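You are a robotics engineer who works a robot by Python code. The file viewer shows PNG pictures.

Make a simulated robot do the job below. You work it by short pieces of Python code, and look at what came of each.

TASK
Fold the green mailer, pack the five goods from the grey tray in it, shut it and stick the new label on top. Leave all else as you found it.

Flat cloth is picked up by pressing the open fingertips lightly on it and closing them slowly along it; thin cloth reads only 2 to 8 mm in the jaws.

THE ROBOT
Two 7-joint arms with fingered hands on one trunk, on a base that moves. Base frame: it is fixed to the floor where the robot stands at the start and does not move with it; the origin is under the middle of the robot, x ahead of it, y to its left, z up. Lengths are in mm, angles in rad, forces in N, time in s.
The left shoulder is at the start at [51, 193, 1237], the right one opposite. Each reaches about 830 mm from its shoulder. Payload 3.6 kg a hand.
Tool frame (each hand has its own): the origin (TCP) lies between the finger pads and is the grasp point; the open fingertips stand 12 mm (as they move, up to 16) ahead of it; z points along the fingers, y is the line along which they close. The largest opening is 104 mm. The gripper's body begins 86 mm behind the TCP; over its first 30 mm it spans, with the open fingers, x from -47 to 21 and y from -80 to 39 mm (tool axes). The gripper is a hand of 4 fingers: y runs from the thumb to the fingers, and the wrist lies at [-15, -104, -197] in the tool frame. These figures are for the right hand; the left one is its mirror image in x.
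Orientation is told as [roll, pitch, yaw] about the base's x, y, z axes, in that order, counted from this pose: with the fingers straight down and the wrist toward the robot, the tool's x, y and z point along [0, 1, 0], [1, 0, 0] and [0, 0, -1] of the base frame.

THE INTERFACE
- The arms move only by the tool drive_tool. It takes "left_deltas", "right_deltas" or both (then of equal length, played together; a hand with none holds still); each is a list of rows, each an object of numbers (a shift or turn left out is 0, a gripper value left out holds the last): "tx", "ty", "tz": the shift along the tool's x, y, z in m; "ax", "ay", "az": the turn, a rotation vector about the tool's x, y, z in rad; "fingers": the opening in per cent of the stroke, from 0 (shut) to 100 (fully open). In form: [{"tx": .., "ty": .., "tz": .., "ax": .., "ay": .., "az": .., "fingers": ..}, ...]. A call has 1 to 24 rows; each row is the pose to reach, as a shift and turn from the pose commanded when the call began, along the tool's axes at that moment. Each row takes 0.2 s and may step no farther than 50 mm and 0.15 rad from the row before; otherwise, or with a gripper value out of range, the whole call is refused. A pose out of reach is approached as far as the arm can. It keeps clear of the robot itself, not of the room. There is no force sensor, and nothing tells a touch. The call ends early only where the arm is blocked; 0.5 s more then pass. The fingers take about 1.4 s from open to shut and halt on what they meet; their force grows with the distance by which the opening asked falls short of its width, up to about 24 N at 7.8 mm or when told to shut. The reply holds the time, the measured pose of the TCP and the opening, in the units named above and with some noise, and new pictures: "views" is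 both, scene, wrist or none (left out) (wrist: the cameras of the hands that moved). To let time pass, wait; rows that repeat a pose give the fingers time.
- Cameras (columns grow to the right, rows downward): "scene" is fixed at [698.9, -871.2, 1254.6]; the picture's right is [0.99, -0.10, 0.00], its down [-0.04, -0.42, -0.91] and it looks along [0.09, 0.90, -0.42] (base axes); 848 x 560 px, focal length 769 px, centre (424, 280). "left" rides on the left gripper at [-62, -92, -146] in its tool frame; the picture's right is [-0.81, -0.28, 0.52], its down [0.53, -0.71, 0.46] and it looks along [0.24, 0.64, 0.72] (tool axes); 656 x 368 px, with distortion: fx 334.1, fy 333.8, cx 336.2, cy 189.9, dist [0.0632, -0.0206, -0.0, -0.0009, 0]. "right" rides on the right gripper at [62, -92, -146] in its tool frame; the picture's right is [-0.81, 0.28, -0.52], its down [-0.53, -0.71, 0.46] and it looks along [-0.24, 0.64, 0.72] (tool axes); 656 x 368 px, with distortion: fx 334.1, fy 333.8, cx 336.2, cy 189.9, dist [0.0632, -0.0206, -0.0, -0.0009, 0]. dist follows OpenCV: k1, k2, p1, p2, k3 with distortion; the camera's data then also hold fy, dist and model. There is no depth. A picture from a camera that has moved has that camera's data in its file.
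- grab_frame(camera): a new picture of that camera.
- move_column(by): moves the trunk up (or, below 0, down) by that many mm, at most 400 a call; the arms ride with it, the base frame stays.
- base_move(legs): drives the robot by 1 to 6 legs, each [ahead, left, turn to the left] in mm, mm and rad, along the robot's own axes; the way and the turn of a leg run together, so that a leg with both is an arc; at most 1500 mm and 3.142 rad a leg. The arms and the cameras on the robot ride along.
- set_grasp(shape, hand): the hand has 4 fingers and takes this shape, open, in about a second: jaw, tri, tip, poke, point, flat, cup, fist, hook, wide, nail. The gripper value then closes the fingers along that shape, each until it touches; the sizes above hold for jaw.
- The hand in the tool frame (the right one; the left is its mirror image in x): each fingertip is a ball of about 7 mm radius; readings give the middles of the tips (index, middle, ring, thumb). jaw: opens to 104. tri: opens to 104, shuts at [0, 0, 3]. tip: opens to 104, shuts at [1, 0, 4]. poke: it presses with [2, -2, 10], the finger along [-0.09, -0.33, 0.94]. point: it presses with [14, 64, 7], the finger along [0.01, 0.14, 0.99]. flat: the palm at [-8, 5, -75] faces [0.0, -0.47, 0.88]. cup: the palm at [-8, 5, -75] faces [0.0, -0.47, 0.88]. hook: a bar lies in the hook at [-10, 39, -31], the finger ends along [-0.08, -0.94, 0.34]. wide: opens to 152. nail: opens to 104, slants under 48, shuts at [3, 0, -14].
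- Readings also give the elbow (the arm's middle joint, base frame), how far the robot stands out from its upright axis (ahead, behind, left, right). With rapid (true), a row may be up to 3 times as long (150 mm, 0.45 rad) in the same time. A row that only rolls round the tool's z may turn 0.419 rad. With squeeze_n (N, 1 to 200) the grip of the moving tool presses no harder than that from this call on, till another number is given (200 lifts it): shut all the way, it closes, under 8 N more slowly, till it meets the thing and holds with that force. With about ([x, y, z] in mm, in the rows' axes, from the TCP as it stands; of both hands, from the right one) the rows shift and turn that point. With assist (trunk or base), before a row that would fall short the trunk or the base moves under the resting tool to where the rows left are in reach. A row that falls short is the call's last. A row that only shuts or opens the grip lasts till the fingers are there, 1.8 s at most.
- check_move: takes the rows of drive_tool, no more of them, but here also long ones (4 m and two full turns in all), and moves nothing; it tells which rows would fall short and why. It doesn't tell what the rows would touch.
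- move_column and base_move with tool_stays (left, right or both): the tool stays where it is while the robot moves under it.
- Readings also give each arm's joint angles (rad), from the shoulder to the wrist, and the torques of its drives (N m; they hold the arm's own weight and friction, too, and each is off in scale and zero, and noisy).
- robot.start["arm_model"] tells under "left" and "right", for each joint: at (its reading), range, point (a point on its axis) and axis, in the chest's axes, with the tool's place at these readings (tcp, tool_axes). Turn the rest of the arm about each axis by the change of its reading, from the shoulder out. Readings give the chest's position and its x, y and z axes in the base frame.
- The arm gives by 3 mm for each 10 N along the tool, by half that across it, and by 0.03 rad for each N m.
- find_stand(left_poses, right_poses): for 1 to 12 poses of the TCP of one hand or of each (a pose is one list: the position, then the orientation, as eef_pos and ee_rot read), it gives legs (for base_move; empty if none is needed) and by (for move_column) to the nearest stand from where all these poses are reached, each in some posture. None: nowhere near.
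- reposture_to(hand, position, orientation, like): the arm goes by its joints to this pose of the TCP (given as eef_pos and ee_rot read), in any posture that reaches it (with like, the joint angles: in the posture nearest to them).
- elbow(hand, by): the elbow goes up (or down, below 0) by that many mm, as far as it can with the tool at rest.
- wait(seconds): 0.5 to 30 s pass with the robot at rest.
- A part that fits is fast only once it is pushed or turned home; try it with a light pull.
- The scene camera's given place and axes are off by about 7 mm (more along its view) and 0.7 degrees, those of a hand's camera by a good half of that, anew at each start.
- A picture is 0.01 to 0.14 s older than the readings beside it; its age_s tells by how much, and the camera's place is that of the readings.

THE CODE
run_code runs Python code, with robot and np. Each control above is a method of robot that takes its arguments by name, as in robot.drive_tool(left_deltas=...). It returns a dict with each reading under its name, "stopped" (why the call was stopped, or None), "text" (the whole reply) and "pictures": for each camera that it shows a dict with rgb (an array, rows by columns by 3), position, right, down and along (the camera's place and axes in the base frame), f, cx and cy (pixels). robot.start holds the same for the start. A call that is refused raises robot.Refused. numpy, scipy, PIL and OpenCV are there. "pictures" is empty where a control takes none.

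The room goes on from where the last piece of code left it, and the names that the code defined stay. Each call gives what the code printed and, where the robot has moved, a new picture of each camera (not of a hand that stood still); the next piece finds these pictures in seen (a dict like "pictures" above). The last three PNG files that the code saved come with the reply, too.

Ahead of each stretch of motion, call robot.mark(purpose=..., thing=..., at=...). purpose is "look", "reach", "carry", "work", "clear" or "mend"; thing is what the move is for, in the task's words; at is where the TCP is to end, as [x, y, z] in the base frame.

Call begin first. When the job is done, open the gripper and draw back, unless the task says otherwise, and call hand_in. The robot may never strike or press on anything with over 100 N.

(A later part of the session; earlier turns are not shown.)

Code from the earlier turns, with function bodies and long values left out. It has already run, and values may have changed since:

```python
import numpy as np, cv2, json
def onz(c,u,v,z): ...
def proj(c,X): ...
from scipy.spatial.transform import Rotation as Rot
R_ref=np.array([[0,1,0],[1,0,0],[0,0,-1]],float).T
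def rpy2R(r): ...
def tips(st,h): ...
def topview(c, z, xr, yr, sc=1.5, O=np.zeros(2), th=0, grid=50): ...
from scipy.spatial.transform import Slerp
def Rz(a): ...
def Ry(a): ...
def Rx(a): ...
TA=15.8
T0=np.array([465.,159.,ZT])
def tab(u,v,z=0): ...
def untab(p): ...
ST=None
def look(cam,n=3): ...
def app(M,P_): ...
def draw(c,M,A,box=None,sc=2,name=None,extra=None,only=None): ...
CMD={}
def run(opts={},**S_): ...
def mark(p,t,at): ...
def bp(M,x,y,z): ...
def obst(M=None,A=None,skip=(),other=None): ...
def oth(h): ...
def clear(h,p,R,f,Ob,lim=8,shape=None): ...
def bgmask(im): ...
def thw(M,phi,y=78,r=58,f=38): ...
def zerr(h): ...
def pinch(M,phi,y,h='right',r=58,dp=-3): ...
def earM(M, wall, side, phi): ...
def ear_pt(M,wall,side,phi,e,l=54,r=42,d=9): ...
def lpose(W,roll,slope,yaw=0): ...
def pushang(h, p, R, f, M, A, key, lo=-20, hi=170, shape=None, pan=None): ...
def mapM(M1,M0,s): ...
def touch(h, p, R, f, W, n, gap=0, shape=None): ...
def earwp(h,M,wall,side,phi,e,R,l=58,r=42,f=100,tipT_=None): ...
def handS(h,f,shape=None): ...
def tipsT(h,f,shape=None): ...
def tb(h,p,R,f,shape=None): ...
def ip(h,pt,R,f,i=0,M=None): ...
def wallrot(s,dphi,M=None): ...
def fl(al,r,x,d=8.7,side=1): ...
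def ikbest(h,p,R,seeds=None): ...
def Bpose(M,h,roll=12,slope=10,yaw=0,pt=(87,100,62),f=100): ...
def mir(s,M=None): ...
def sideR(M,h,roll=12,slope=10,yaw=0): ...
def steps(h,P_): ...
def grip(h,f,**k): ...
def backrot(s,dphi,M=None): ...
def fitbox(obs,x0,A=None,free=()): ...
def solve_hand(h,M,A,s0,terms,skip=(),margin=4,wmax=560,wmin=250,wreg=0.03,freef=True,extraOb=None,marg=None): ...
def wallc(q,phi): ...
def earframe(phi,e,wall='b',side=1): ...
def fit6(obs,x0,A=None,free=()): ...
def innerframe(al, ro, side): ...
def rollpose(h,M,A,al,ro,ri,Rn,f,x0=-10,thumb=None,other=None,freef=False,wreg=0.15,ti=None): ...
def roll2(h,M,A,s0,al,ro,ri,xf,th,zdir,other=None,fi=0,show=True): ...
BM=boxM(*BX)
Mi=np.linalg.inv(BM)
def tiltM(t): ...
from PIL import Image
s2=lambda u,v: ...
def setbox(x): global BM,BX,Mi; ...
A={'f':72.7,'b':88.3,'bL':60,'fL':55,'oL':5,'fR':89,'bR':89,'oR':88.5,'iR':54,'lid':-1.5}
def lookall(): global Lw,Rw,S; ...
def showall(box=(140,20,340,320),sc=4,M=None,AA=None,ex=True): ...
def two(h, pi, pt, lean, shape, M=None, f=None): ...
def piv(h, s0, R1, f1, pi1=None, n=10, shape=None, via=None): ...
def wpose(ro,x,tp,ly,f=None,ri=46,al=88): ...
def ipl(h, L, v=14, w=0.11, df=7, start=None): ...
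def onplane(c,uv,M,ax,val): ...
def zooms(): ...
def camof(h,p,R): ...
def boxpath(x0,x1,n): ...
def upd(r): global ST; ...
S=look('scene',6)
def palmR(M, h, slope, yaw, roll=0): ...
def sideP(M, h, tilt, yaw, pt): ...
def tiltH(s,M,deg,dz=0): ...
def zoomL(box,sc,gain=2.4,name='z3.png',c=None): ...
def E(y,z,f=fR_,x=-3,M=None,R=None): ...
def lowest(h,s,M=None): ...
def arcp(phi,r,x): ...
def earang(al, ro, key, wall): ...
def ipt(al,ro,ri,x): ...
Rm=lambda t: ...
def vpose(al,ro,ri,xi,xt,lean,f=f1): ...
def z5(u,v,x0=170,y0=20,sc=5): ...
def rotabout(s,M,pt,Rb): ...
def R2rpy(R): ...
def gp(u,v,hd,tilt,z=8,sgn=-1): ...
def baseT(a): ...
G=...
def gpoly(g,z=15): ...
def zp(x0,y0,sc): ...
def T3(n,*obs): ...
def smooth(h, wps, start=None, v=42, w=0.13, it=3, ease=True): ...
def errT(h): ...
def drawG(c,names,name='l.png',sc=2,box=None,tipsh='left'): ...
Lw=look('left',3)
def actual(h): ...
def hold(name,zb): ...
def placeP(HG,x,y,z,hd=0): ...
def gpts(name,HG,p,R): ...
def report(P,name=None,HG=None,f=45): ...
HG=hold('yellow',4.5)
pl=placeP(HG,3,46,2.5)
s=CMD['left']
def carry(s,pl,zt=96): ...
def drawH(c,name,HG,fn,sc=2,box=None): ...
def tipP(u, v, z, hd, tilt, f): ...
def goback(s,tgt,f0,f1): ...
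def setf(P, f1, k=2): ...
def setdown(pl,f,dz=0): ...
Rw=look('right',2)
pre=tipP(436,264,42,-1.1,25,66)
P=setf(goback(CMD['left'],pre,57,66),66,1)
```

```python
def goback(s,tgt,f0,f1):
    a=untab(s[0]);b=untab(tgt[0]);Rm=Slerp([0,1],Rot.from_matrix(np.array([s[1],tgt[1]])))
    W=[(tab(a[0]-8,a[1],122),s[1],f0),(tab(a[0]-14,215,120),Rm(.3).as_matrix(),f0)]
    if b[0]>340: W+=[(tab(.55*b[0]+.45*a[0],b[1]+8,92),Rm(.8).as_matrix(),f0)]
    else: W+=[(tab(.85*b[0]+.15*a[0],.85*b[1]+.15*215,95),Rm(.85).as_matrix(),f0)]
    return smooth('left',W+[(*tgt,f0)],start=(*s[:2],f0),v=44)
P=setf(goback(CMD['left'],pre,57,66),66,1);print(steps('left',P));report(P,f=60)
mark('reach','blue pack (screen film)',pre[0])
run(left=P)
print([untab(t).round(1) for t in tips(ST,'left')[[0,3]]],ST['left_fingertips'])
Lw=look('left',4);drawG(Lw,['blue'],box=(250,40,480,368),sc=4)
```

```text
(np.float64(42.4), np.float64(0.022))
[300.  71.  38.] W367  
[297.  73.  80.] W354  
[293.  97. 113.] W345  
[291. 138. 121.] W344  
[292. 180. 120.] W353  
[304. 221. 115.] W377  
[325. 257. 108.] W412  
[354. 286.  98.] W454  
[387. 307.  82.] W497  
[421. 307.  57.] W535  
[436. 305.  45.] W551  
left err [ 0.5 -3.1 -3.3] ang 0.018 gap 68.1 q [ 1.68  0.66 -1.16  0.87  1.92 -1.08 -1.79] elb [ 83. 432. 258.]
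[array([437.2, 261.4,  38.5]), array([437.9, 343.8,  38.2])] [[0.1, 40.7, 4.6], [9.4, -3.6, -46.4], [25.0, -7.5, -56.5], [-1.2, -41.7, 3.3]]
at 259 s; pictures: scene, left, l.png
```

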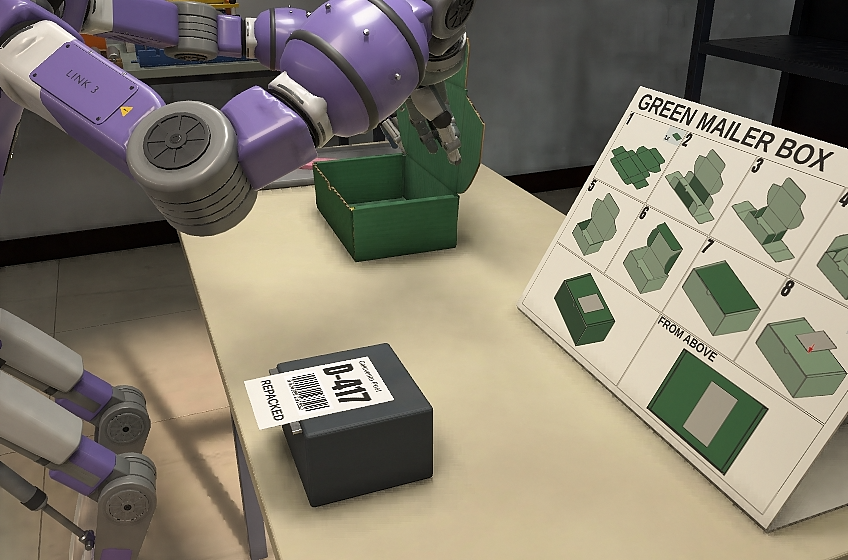

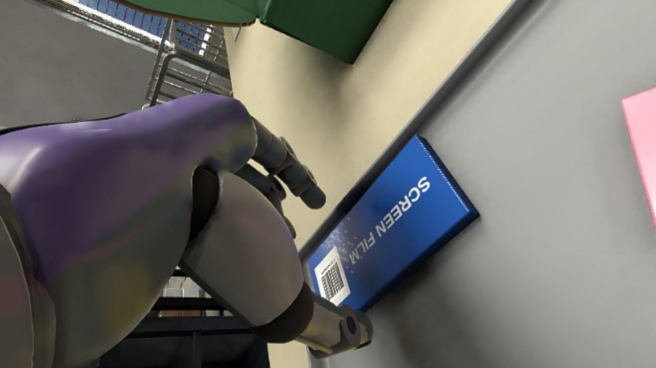

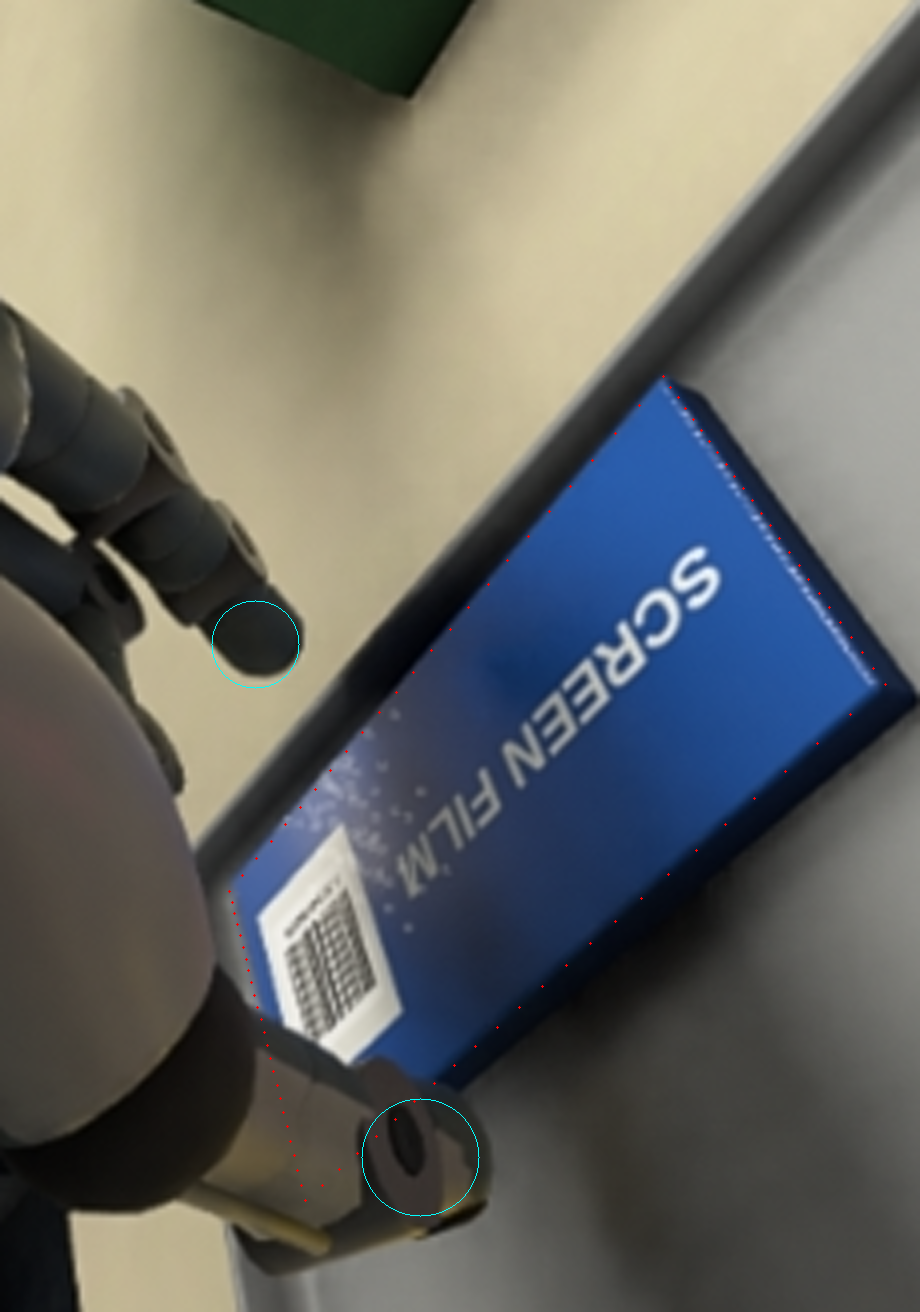

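```python
def shiftT(h,d): return CMD[h][0]+Rz(TA)@np.array(d,float)
i0=untab(tips(ST,'left')[0]);R=CMD['left'][1]
tg=lambda u,v,z:(shiftT('left',np.array([u,v,z])-i0),R,66)
P=[tg(436,263.5,28),tg(436,264.5,21.5),tg(436,264.7,18.2),tg(436,268,17.6),tg(436,273.5,17.6),tg(436,279,17.6),tg(436,282,17.6)]
mark('work','blue pack (screen film)',P[-1][0])
run(left=P)
print([untab(t).round(1) for t in tips(ST,'left')[[0,3]]])
Lw=look('left',4);drawG(Lw,['blue'],box=(250,40,480,368),sc=4)
```

```text
left err [-0.3 -2.2 -2.3] ang 0.017 gap 68.1 q [ 1.66  0.64 -1.12  0.76  1.94 -1.11 -1.89] elb [ 85. 426. 250.]
[array([434.8, 282. ,  19.6]), array([436.3, 366. ,  19. ])]
at 261 s; pictures: scene, left, l.png
```

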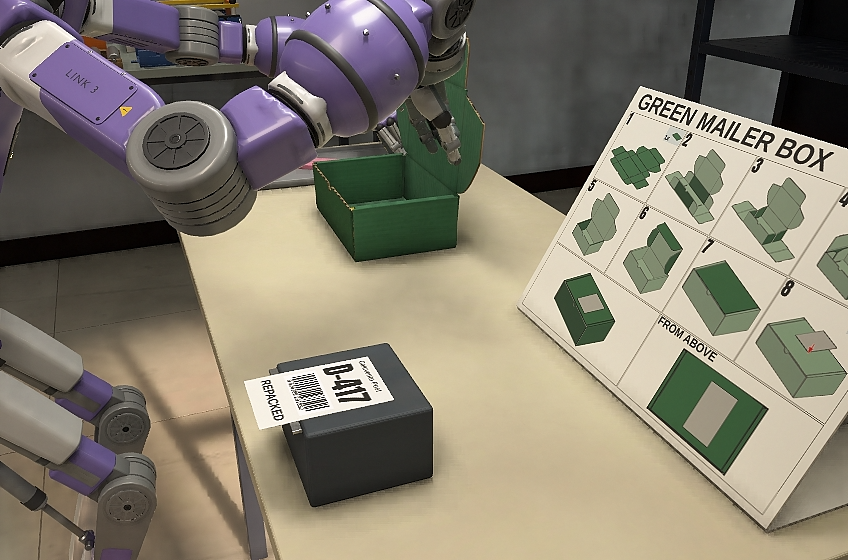

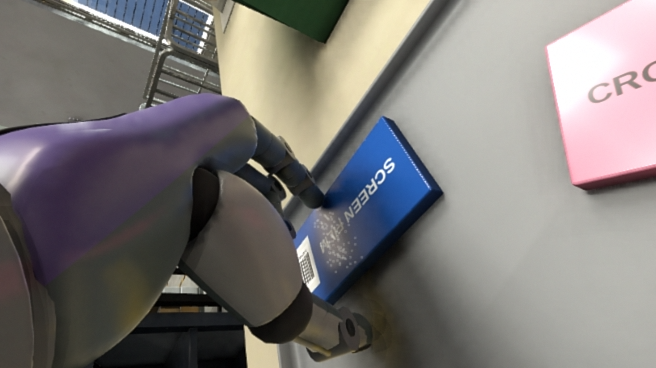

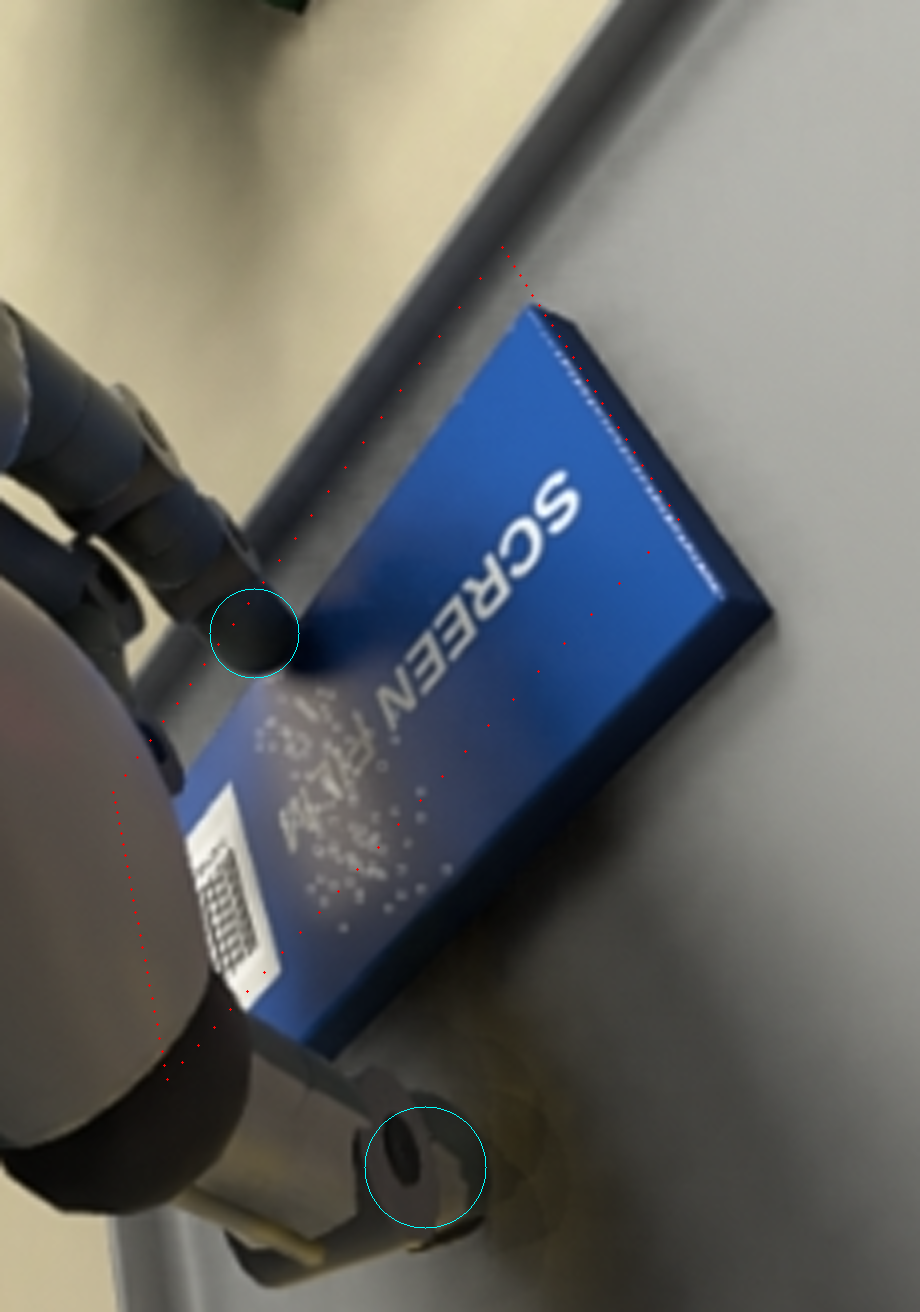

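```python
q_=zp(250,40,4)
pts=[untab(onz(Lw,*q_(*q),T0[2]+12.7)) for q in ((530,304),(727,596),(178,793),(298,1043))];print(np.round(pts,1))
d=(pts[2]-pts[0])/np.linalg.norm(pts[2]-pts[0])+(pts[3]-pts[1])/np.linalg.norm(pts[3]-pts[1]);hd=np.degrees(np.arctan2(d[1],d[0]));c=(pts[0]+pts[1])/2+d/np.linalg.norm(d)*63;print(hd,c)
print('bottom',[untab(onz(Lw,*q_(775,614),T0[2]+z)).round(1) for z in (3,4,5,6)])
G['blue']=[c[0],c[1],hd,126,57.3,12.7]
```

```text
[[369.6 280.6  12.7]
 [369.8 337.2  12.7]
 [474.1 281.6  12.7]
 [460.5 336.6  12.7]]
0.07409215288861837 [432.707524   308.96635266  12.7       ]
bottom [array([370.8, 336.3,   3. ]), array([370.3, 337. ,   4. ]), array([369.9, 337.7,   5. ]), array([369.5, 338.4,   6. ])]
at 261 s; pictures: none, as the robot has not moved
```

```python
i0=untab(tips(ST,'left')[0])-[0,0,1.3];R=gp(0,0,0,25)[1]
tg=lambda u,v,z:(shiftT('left',np.array([u,v,z])-i0),R,66)
P=[tg(434,279,21.5),tg(433,271.5,20.5),tg(433,270,15.5),tg(433,270,12.2)]
mark('reach','blue pack (screen film)',P[-1][0])
run(left=P);print([untab(t).round(1) for t in tips(ST,'left')[[0,3]]])
grip('left',0,squeeze_n=14);print(errT('left'),[untab(t).round(1) for t in tips(ST,'left')[[0,3]]])
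Lw=look('left',3);drawG(Lw,['blue'],box=(250,40,480,368),sc=4)
```

```text
left err [ 0.1 -2.9 -2. ] ang 0.021 gap 69.1 q [ 1.66  0.65 -1.18  0.83  1.95 -1.05 -1.83] elb [ 79. 424. 250.]
[array([434.1, 269.2,  13.6]), array([435.3, 353.7,  13.2])]
left gap 58.1 
[ 0.2 -2.6 -1.8] [array([434.8, 276.8,  13.3]), array([435.4, 347.6,  14.1])]
at 263 s; pictures: scene, left, l.png
```

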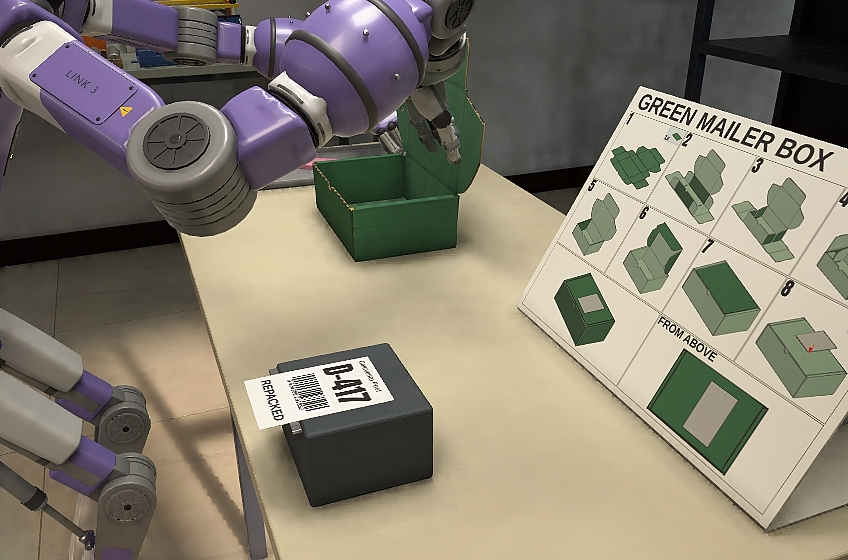

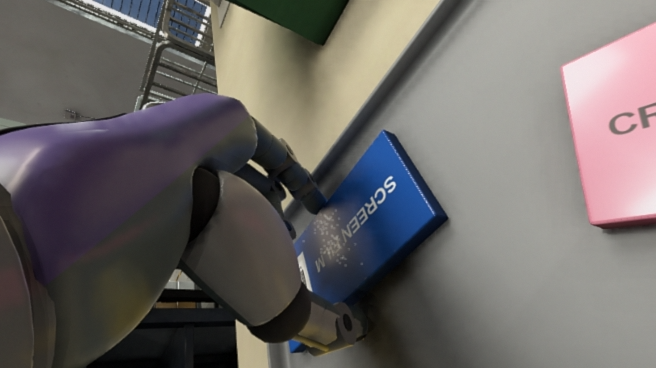

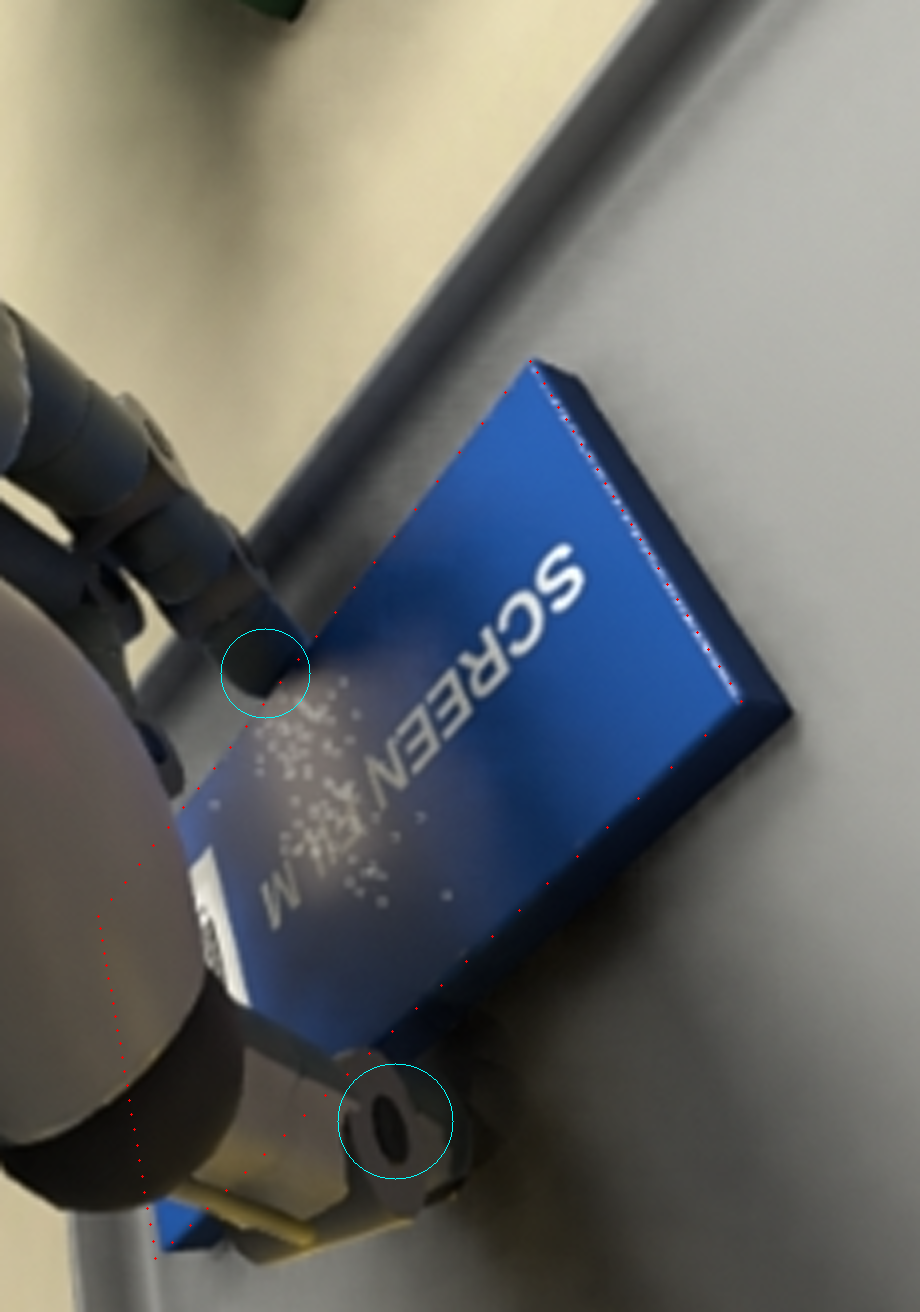

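```python
s=CMD['left']
mark('carry','blue pack (screen film)',bp(BM,3,-40,14))
run(left=[(s[0]+[0,0,1.2],s[1],0),(s[0]+[0,0,1.4],s[1],0)])
print(errT('left'),[untab(t).round(1) for t in tips(ST,'left')[[0,3]]])
G['blue'][1]=309.6
HG=hold('blue',4.5)
pl=placeP(HG,4,-42,2.5)
P=carry(CMD['left'],pl);print(steps('left',P));report(P+[(*pl,0)],'blue',HG,f=66)
```

```text
left err [-0.  -1.6 -2.9] ang 0.021 gap 51.8 q [ 1.66  0.66 -1.18  0.83  1.95 -1.05 -1.83] elb [ 81. 431. 250.]
[-0.  -1.6 -2.9] [array([435.1, 279.8,  13.4]), array([434.7, 347.5,  14.6])]
(np.float64(42.2), np.float64(0.007))
[432. 314.  43.] W549   | 
[410. 308.  77.] W523   | 
[376. 298. 100.] W488   | 
[344. 278. 117.] W452   | 
[320. 244. 123.] W420   | 
[305. 205. 123.] W397   | 
[298. 163. 122.] W383   | 
[295. 121. 122.] W378   | 
[296.  79. 122.] W381   | 
[298.  37. 121.] W390   | 
[301.  -4. 112.] W403   | 
[303. -12.  96.] W409   | 
[304. -12.  16.] W423 table:f0_9 4, base:f0_9 1, iR:f1_3 10  | base 1, b 8
at 264 s; pictures: scene, left
```

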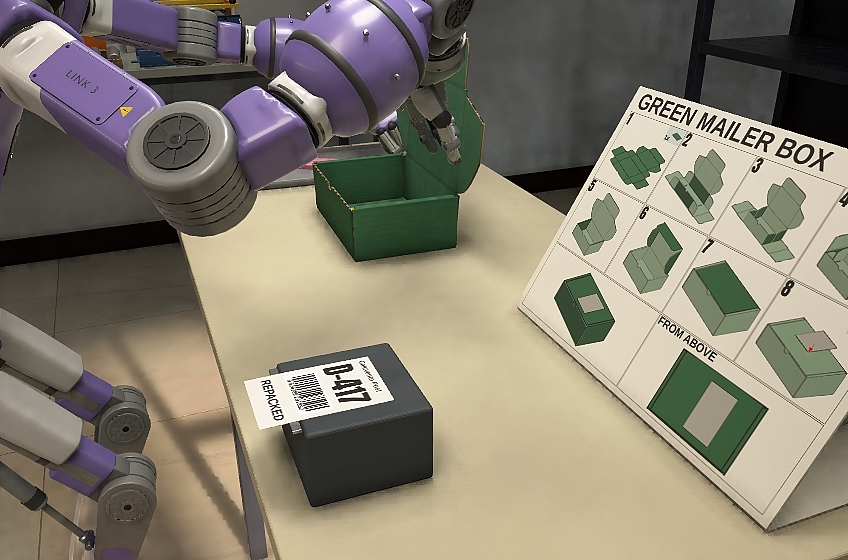

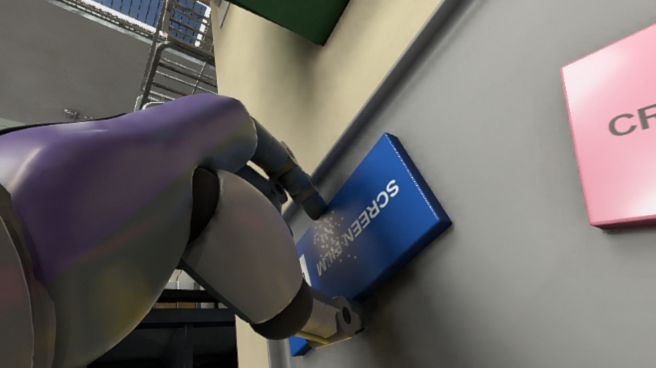

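```python
G['blue'][1]=312.8;HG=hold('blue',4.5);pl=placeP(HG,4,-42,2.5)
s=CMD['left']
run(left=[(s[0]+[0,0,8],s[1],0),(s[0]+Rz(TA)@[-3,0,24],s[1],0)])
Lw=look('left',2);drawH(Lw,'blue',HG,'l.png',3,(230,40,500,368))
```

```text
left err [ 0.8 -2.2 -3.4] ang 0.021 gap 51.3 q [ 1.68  0.7  -1.18  0.91  1.93 -1.07 -1.76] elb [ 77. 442. 260.]
at 265 s; pictures: scene, left, l.png
```

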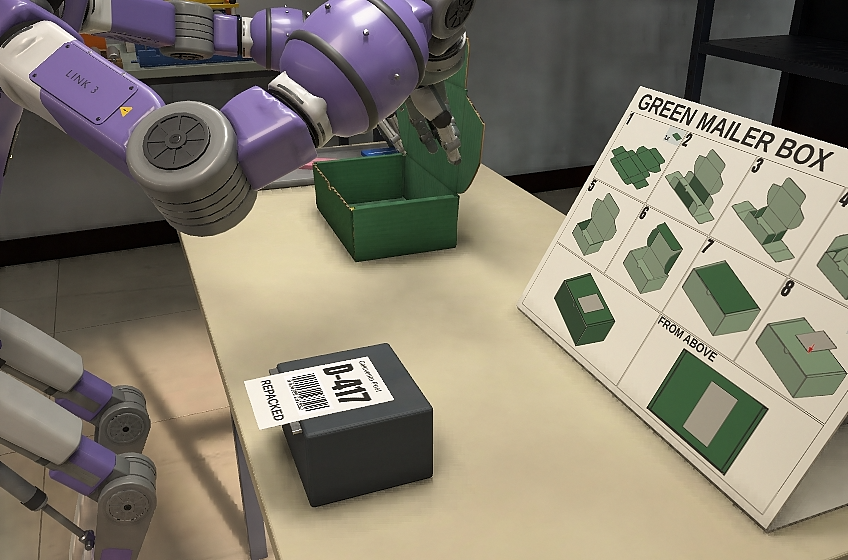

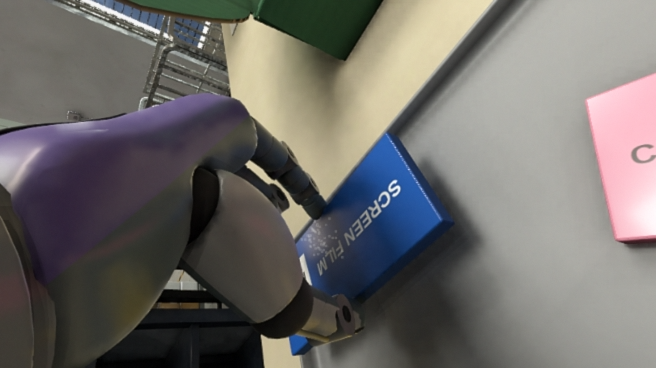

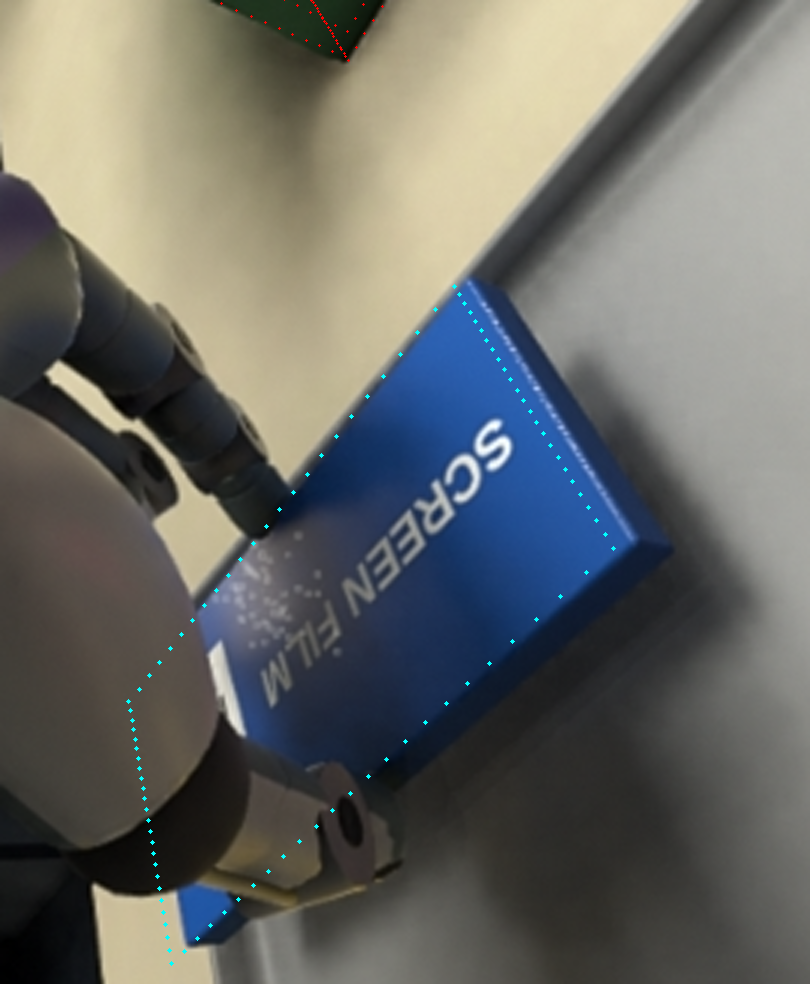

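```python
def carry2(s,pl,lift=45):
    a=untab(s[0]);b=untab(pl[0]);Rm=Slerp([0,1],Rot.from_matrix(np.array([s[1],pl[1]])))
    W=[(s[0]+[0,0,lift],s[1],0)] if lift else []
    W+=[(tab(.3*a[0]+.7*(b[0]-10),.5*a[1]+.5*250,125),Rm(.6).as_matrix(),0),(tab(b[0]-12,175,122),pl[1],0),(tab(b[0]-4,b[1]-1,124),pl[1],0),(tab(b[0]-1,b[1],min(b[2]+45,80)),pl[1],0),(pl[0]+[0,0,3],pl[1],0)]
    return smooth('left',W,start=(*s,0),v=43)+[(pl[0],pl[1],0)]
pl=placeP(HG,6.5,-41,2.5)
P=carry2(CMD['left'],pl,lift=22);print(steps('left',P));report(P,'blue',HG,f=66)
```

```text
(np.float64(42.8), np.float64(0.008))
[423. 312.  65.] W537   | 
[391. 301.  91.] W502   | 
[357. 285. 111.] W466   | 
[329. 255. 122.] W431   | 
[311. 216. 123.] W404   | 
[302. 174. 123.] W388   | 
[298. 132. 123.] W381   | 
[298.  89. 123.] W382   | 
[300.  46. 122.] W390   | 
[302.   4. 115.] W402   | 
[304. -15.  81.] W412   | 
[306. -15.  38.] W420 iR:f1_3 8  | b 8
[306. -15.  19.] W425 table:f0_9 7, base:f0_9 4, iR:f1_3 8  | base 4, b 6
[306. -15.  16.] W426 table:f0_9 4, base:f0_9 1, iR:f1_3 8  | base 1, b 5
at 265 s; pictures: none, as the robot has not moved
```

```python
mark('carry','blue pack (screen film)',pl[0])
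P=[(p+(Rz(TA)@[1.0,1.0,0])*min(1,i/8),R,f) for i,(p,R,f) in enumerate(P)]
run(left=P);print('down',app(Mi,tips(ST,'left')[[0,3]]).round(1))
grip('left',64)
Rw=look('right',2);drawH(Rw,'blue',HG,'r.png',4,(160,0,460,240))
G['pink']=[266.6,382,-30.5,122,49.8,13.5]
g=G['pink'];pre=gp(g[0],g[1],g[2],20,z=48)
P=goback(CMD['left'],pre,64,64);print(steps('left',P));report(P,f=64)
```

```text
left err [-2.2 -0.8  0.3] ang 0.013 gap 0.3 q [ 1.66  0.38 -1.47  1.58  1.12 -0.75 -0.52] elb [111. 350. 229.]
down [[  5.5 -45.4  10.7]
 [  7.8 -36.8  12.9]]
left gap 66.8 
(np.float64(41.6), np.float64(0.081))
[306. -14.  39.] W420 iR:f1_3 9 
[302. -10.  80.] W410  
[300.  17. 109.] W399  
[298.  57. 119.] W393  
[296.  98. 121.] W393  
[295. 140. 120.] W397  
[293. 181. 119.] W407  
[290. 223. 116.] W422  
[286. 264. 111.] W442  
[280. 304. 104.] W466  
[274. 344.  92.] W493  
[269. 373.  64.] W516  
[267. 382.  48.] W524
at 269 s; pictures: scene, left, r.png
```

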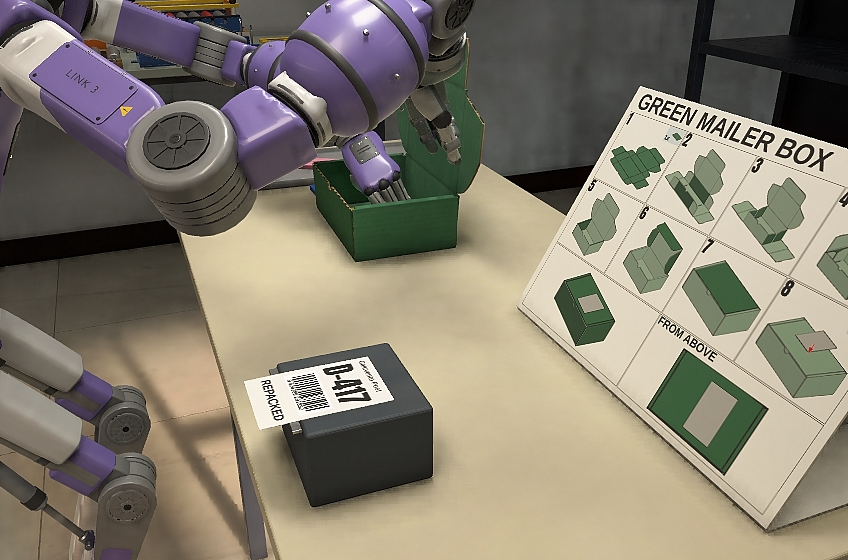

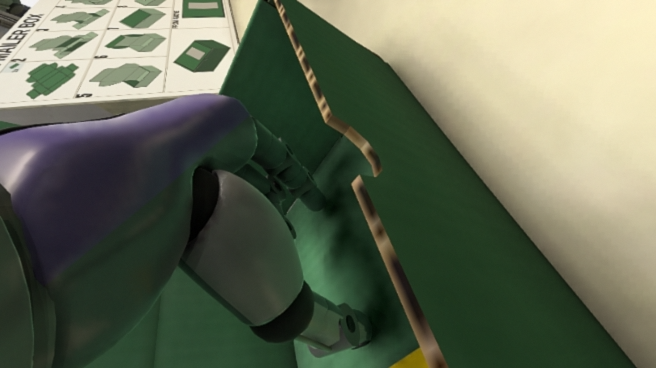

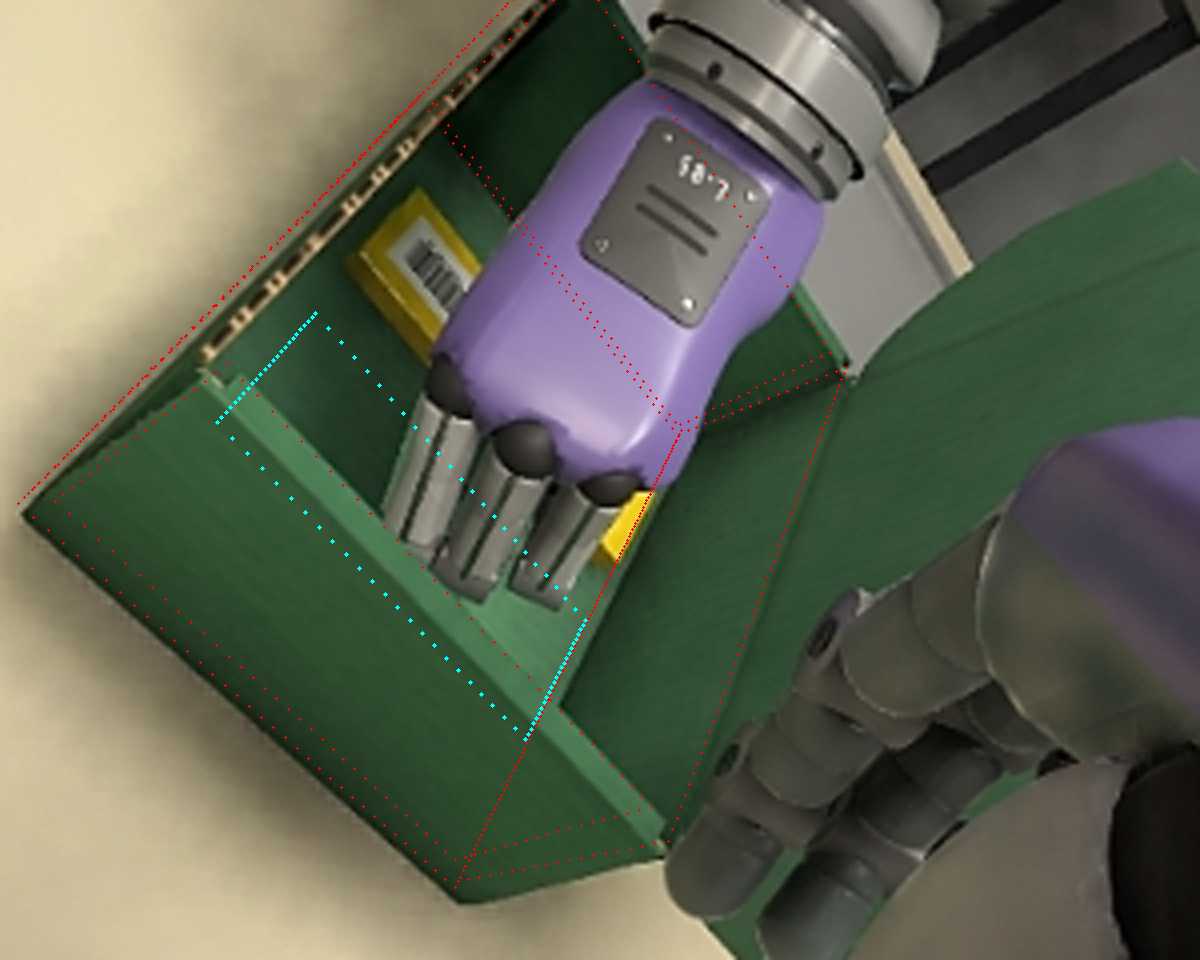

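```python
S=look('scene',6);Rw=look('right',4)
Image.fromarray(cv2.resize(S['rgb'][140:230,250:430],None,fx=7,fy=7,interpolation=cv2.INTER_LANCZOS4)).save('z3.png')
Image.fromarray(cv2.resize(Rw['rgb'],None,fx=2,fy=2,interpolation=cv2.INTER_CUBIC)).save('r.png')
for z in (0,9): print(untab(onz(S,311,188,T0[2]+z)).round())
```

```text
[242. 249.  -0.]
[236. 223.   9.]
at 269 s; pictures: z3.png, r.png
```

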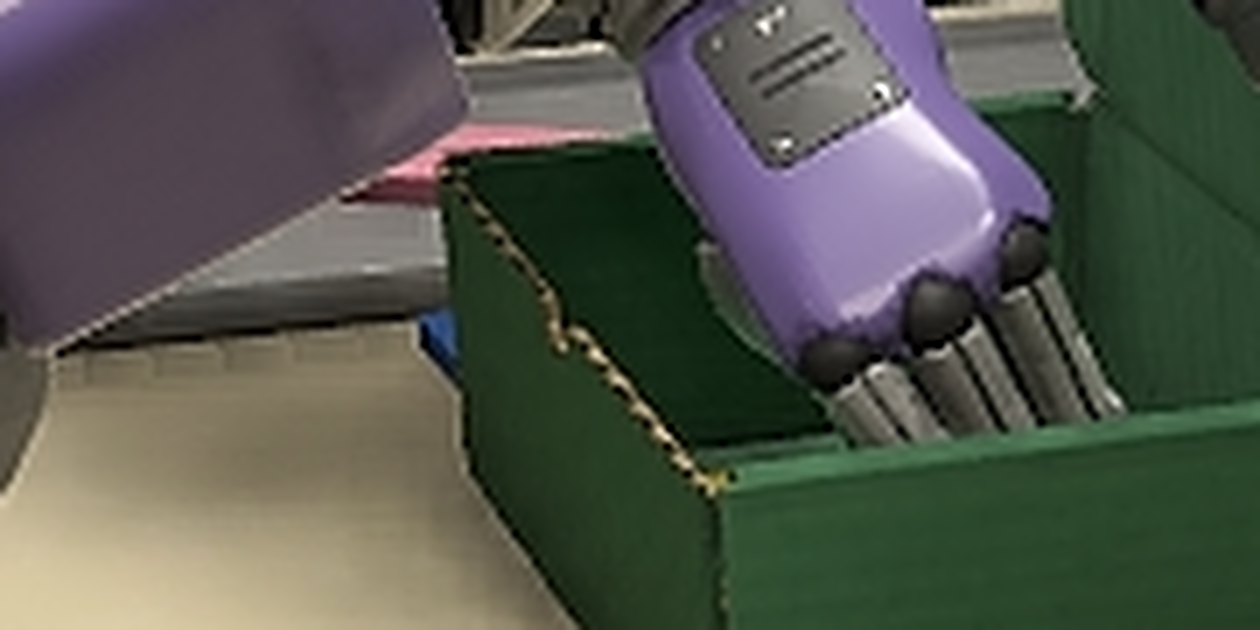

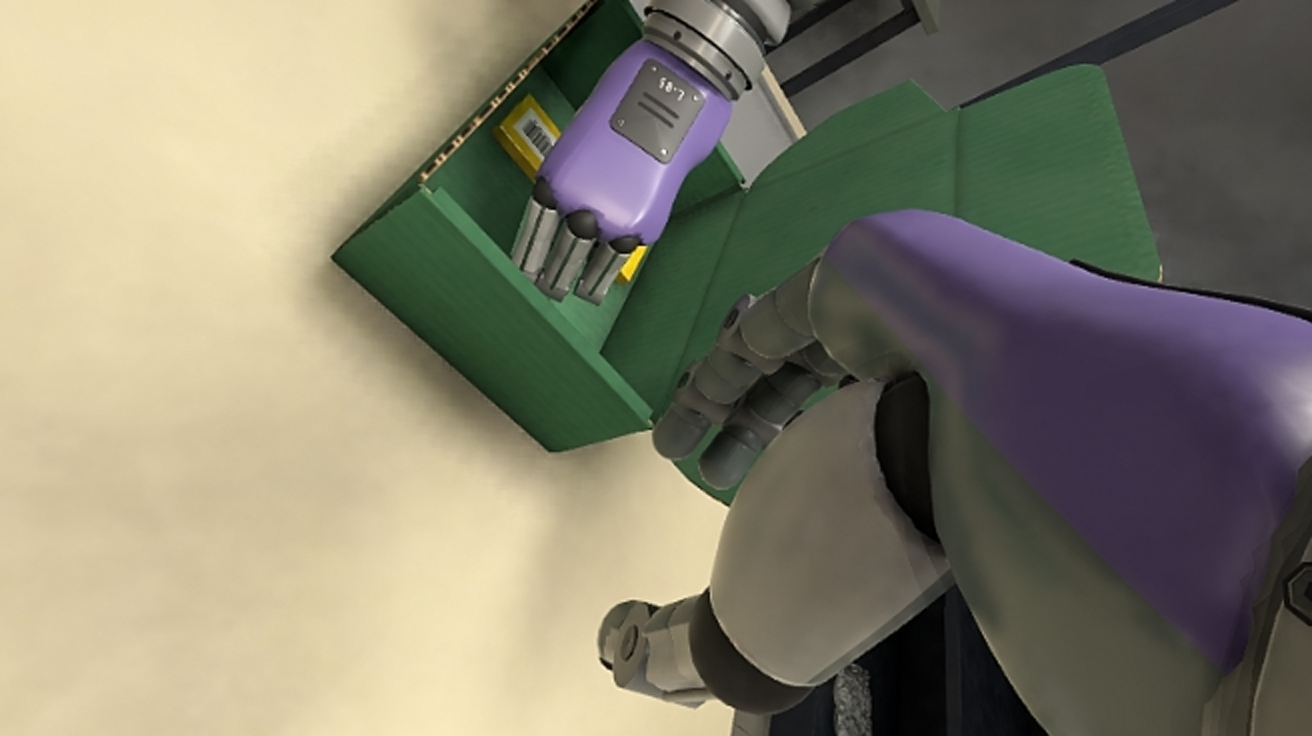

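```python
s=CMD['left'];a=untab(s[0]);hv=gp(292,212,0,14,z=105)
P=smooth('left',[(tab(a[0]-8,a[1],124),s[1],64),(tab(292,120,122),hv[1],64),(*hv,64)],v=44)
print(steps('left',P));report(P,f=64)
mark('mend','blue pack (screen film)',hv[0])
run(left=P)
Lw=look('left',4);Image.fromarray(cv2.resize(Lw['rgb'],None,fx=2,fy=2,interpolation=cv2.INTER_CUBIC)).save('l.png')
a=topview(Lw,T0[2]+9,(180,420),(110,300),4,T0[:2],np.radians(TA),grid=25);Image.fromarray(a).save('t1.png')
```

```text
(np.float64(39.0), np.float64(0.05))
[306. -14.  38.] W420 iR:f1_3 9 
[303. -12.  76.] W411  
[299.   4. 111.] W404  
[296.  40. 123.] W402  
[294.  79. 122.] W405  
[293. 118. 120.] W409  
[292. 156. 115.] W413  
[292. 195. 108.] W418  
[292. 212. 105.] W421  
left err [ 1.7  0.2 -0.3] ang 0.015 gap 66.6 q [ 1.73  0.94 -1.25  1.73  1.75 -1.04 -1.  ] elb [ 30. 497. 289.]
at 271 s; pictures: scene, left, l.png, t1.png
```

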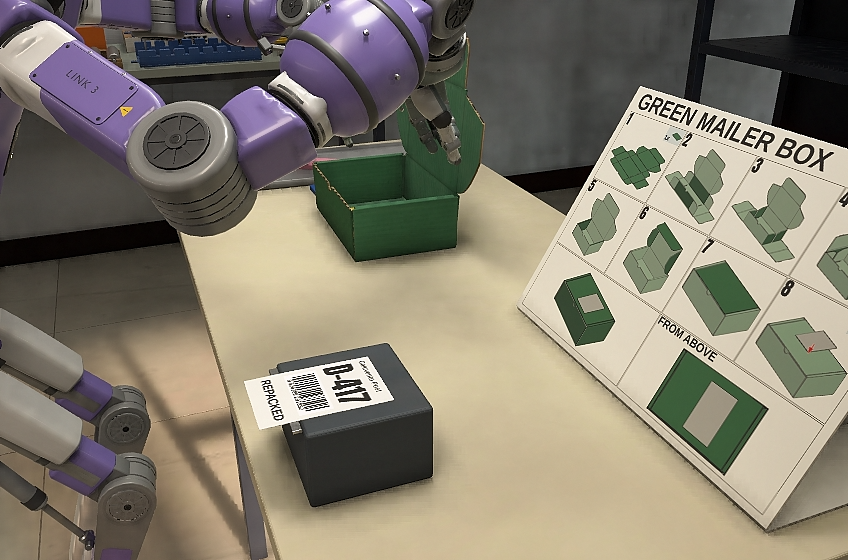

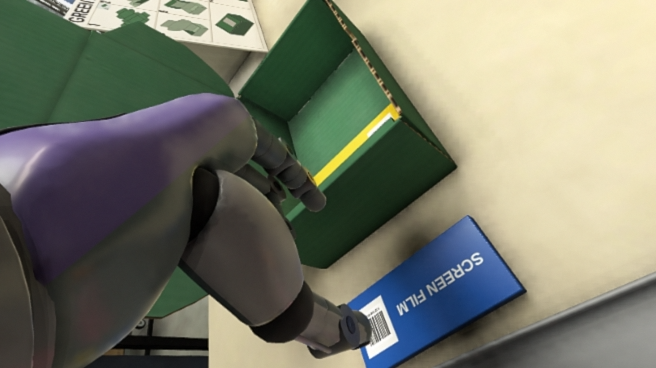

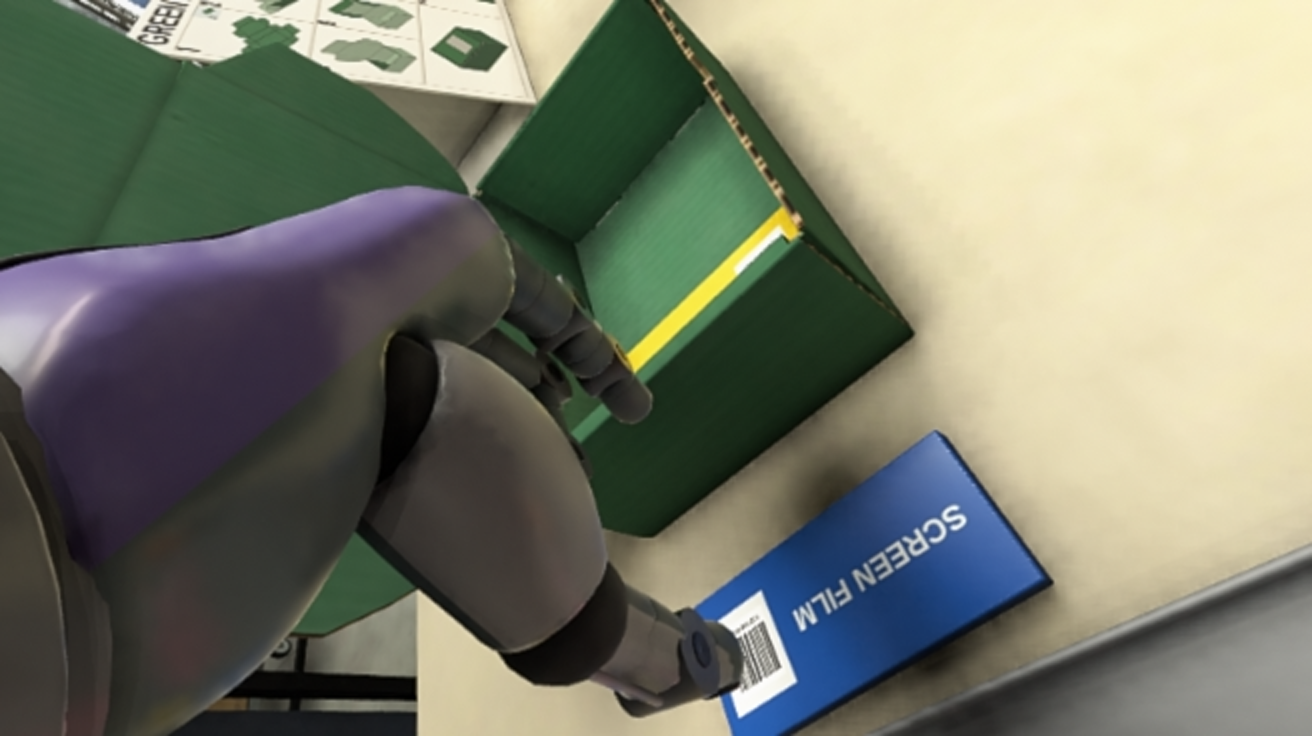

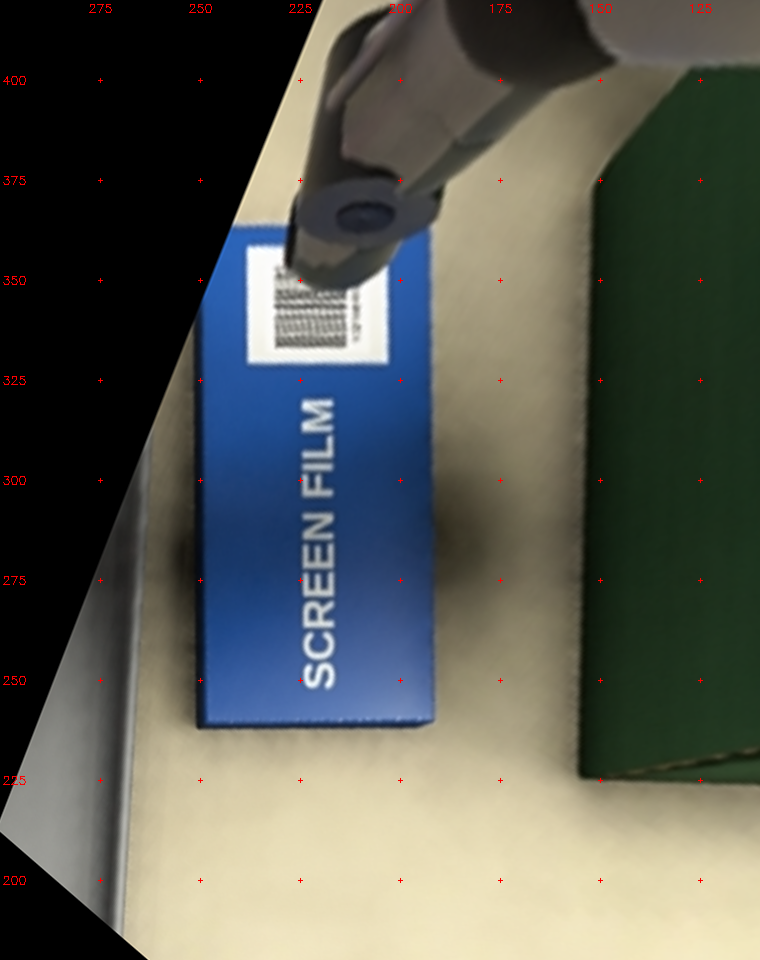

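```python
G['blue']=[301.8,220.3,0.3,126,57.4,9]
Rg=Rz(TA+0.3)@Ry(-8)@Rx(-0.9)@Rz(-90)@R_ref
def thumbP(u,v,z,R,f): return tab(u,v,z)-R@np.array([0,-(7.5+0.52*f),3.0]),R,f
s=thumbP(301,254,26,Rg,59);print([untab(s[0]+Rg@t).round(1) for t in ([0,7+.52*59,4.3],[0,-7.5-.52*59,3])])
P=smooth('left',[(s[0]+Rz(TA)@[-2,3,45],Rg,64),(s[0],Rg,64)],v=26);P=setf(P,59,1)
report(P,f=50)
mark('mend','blue pack (screen film)',s[0])
run(left=P);print([untab(t).round(1) for t in tips(ST,'left')[[0,3]]])
Lw=look('left',3);drawG(Lw,['blue'],box=(230,60,500,368),sc=4)
```

```text
[array([301.4, 178.1,  25.9]), array([301., 254.,  26.])]
[295. 215.  92.] W436  
[299. 218.  67.] W455  
[300. 217.  41.] W461 oL:f1_3 10 
[301. 216.  30.] W463 tray:th_9 5, oL:f1_3 9 
left err [ 1.1  0.  -1.5] ang 0.017 gap 60.8 q [ 1.62  0.84 -1.29  1.51  1.82 -1.02 -1.16] elb [ 45. 475. 259.]
[array([302.3, 179.3,  25.6]), array([303. , 253.4,  24.3])]
at 273 s; pictures: scene, left, l.png
```

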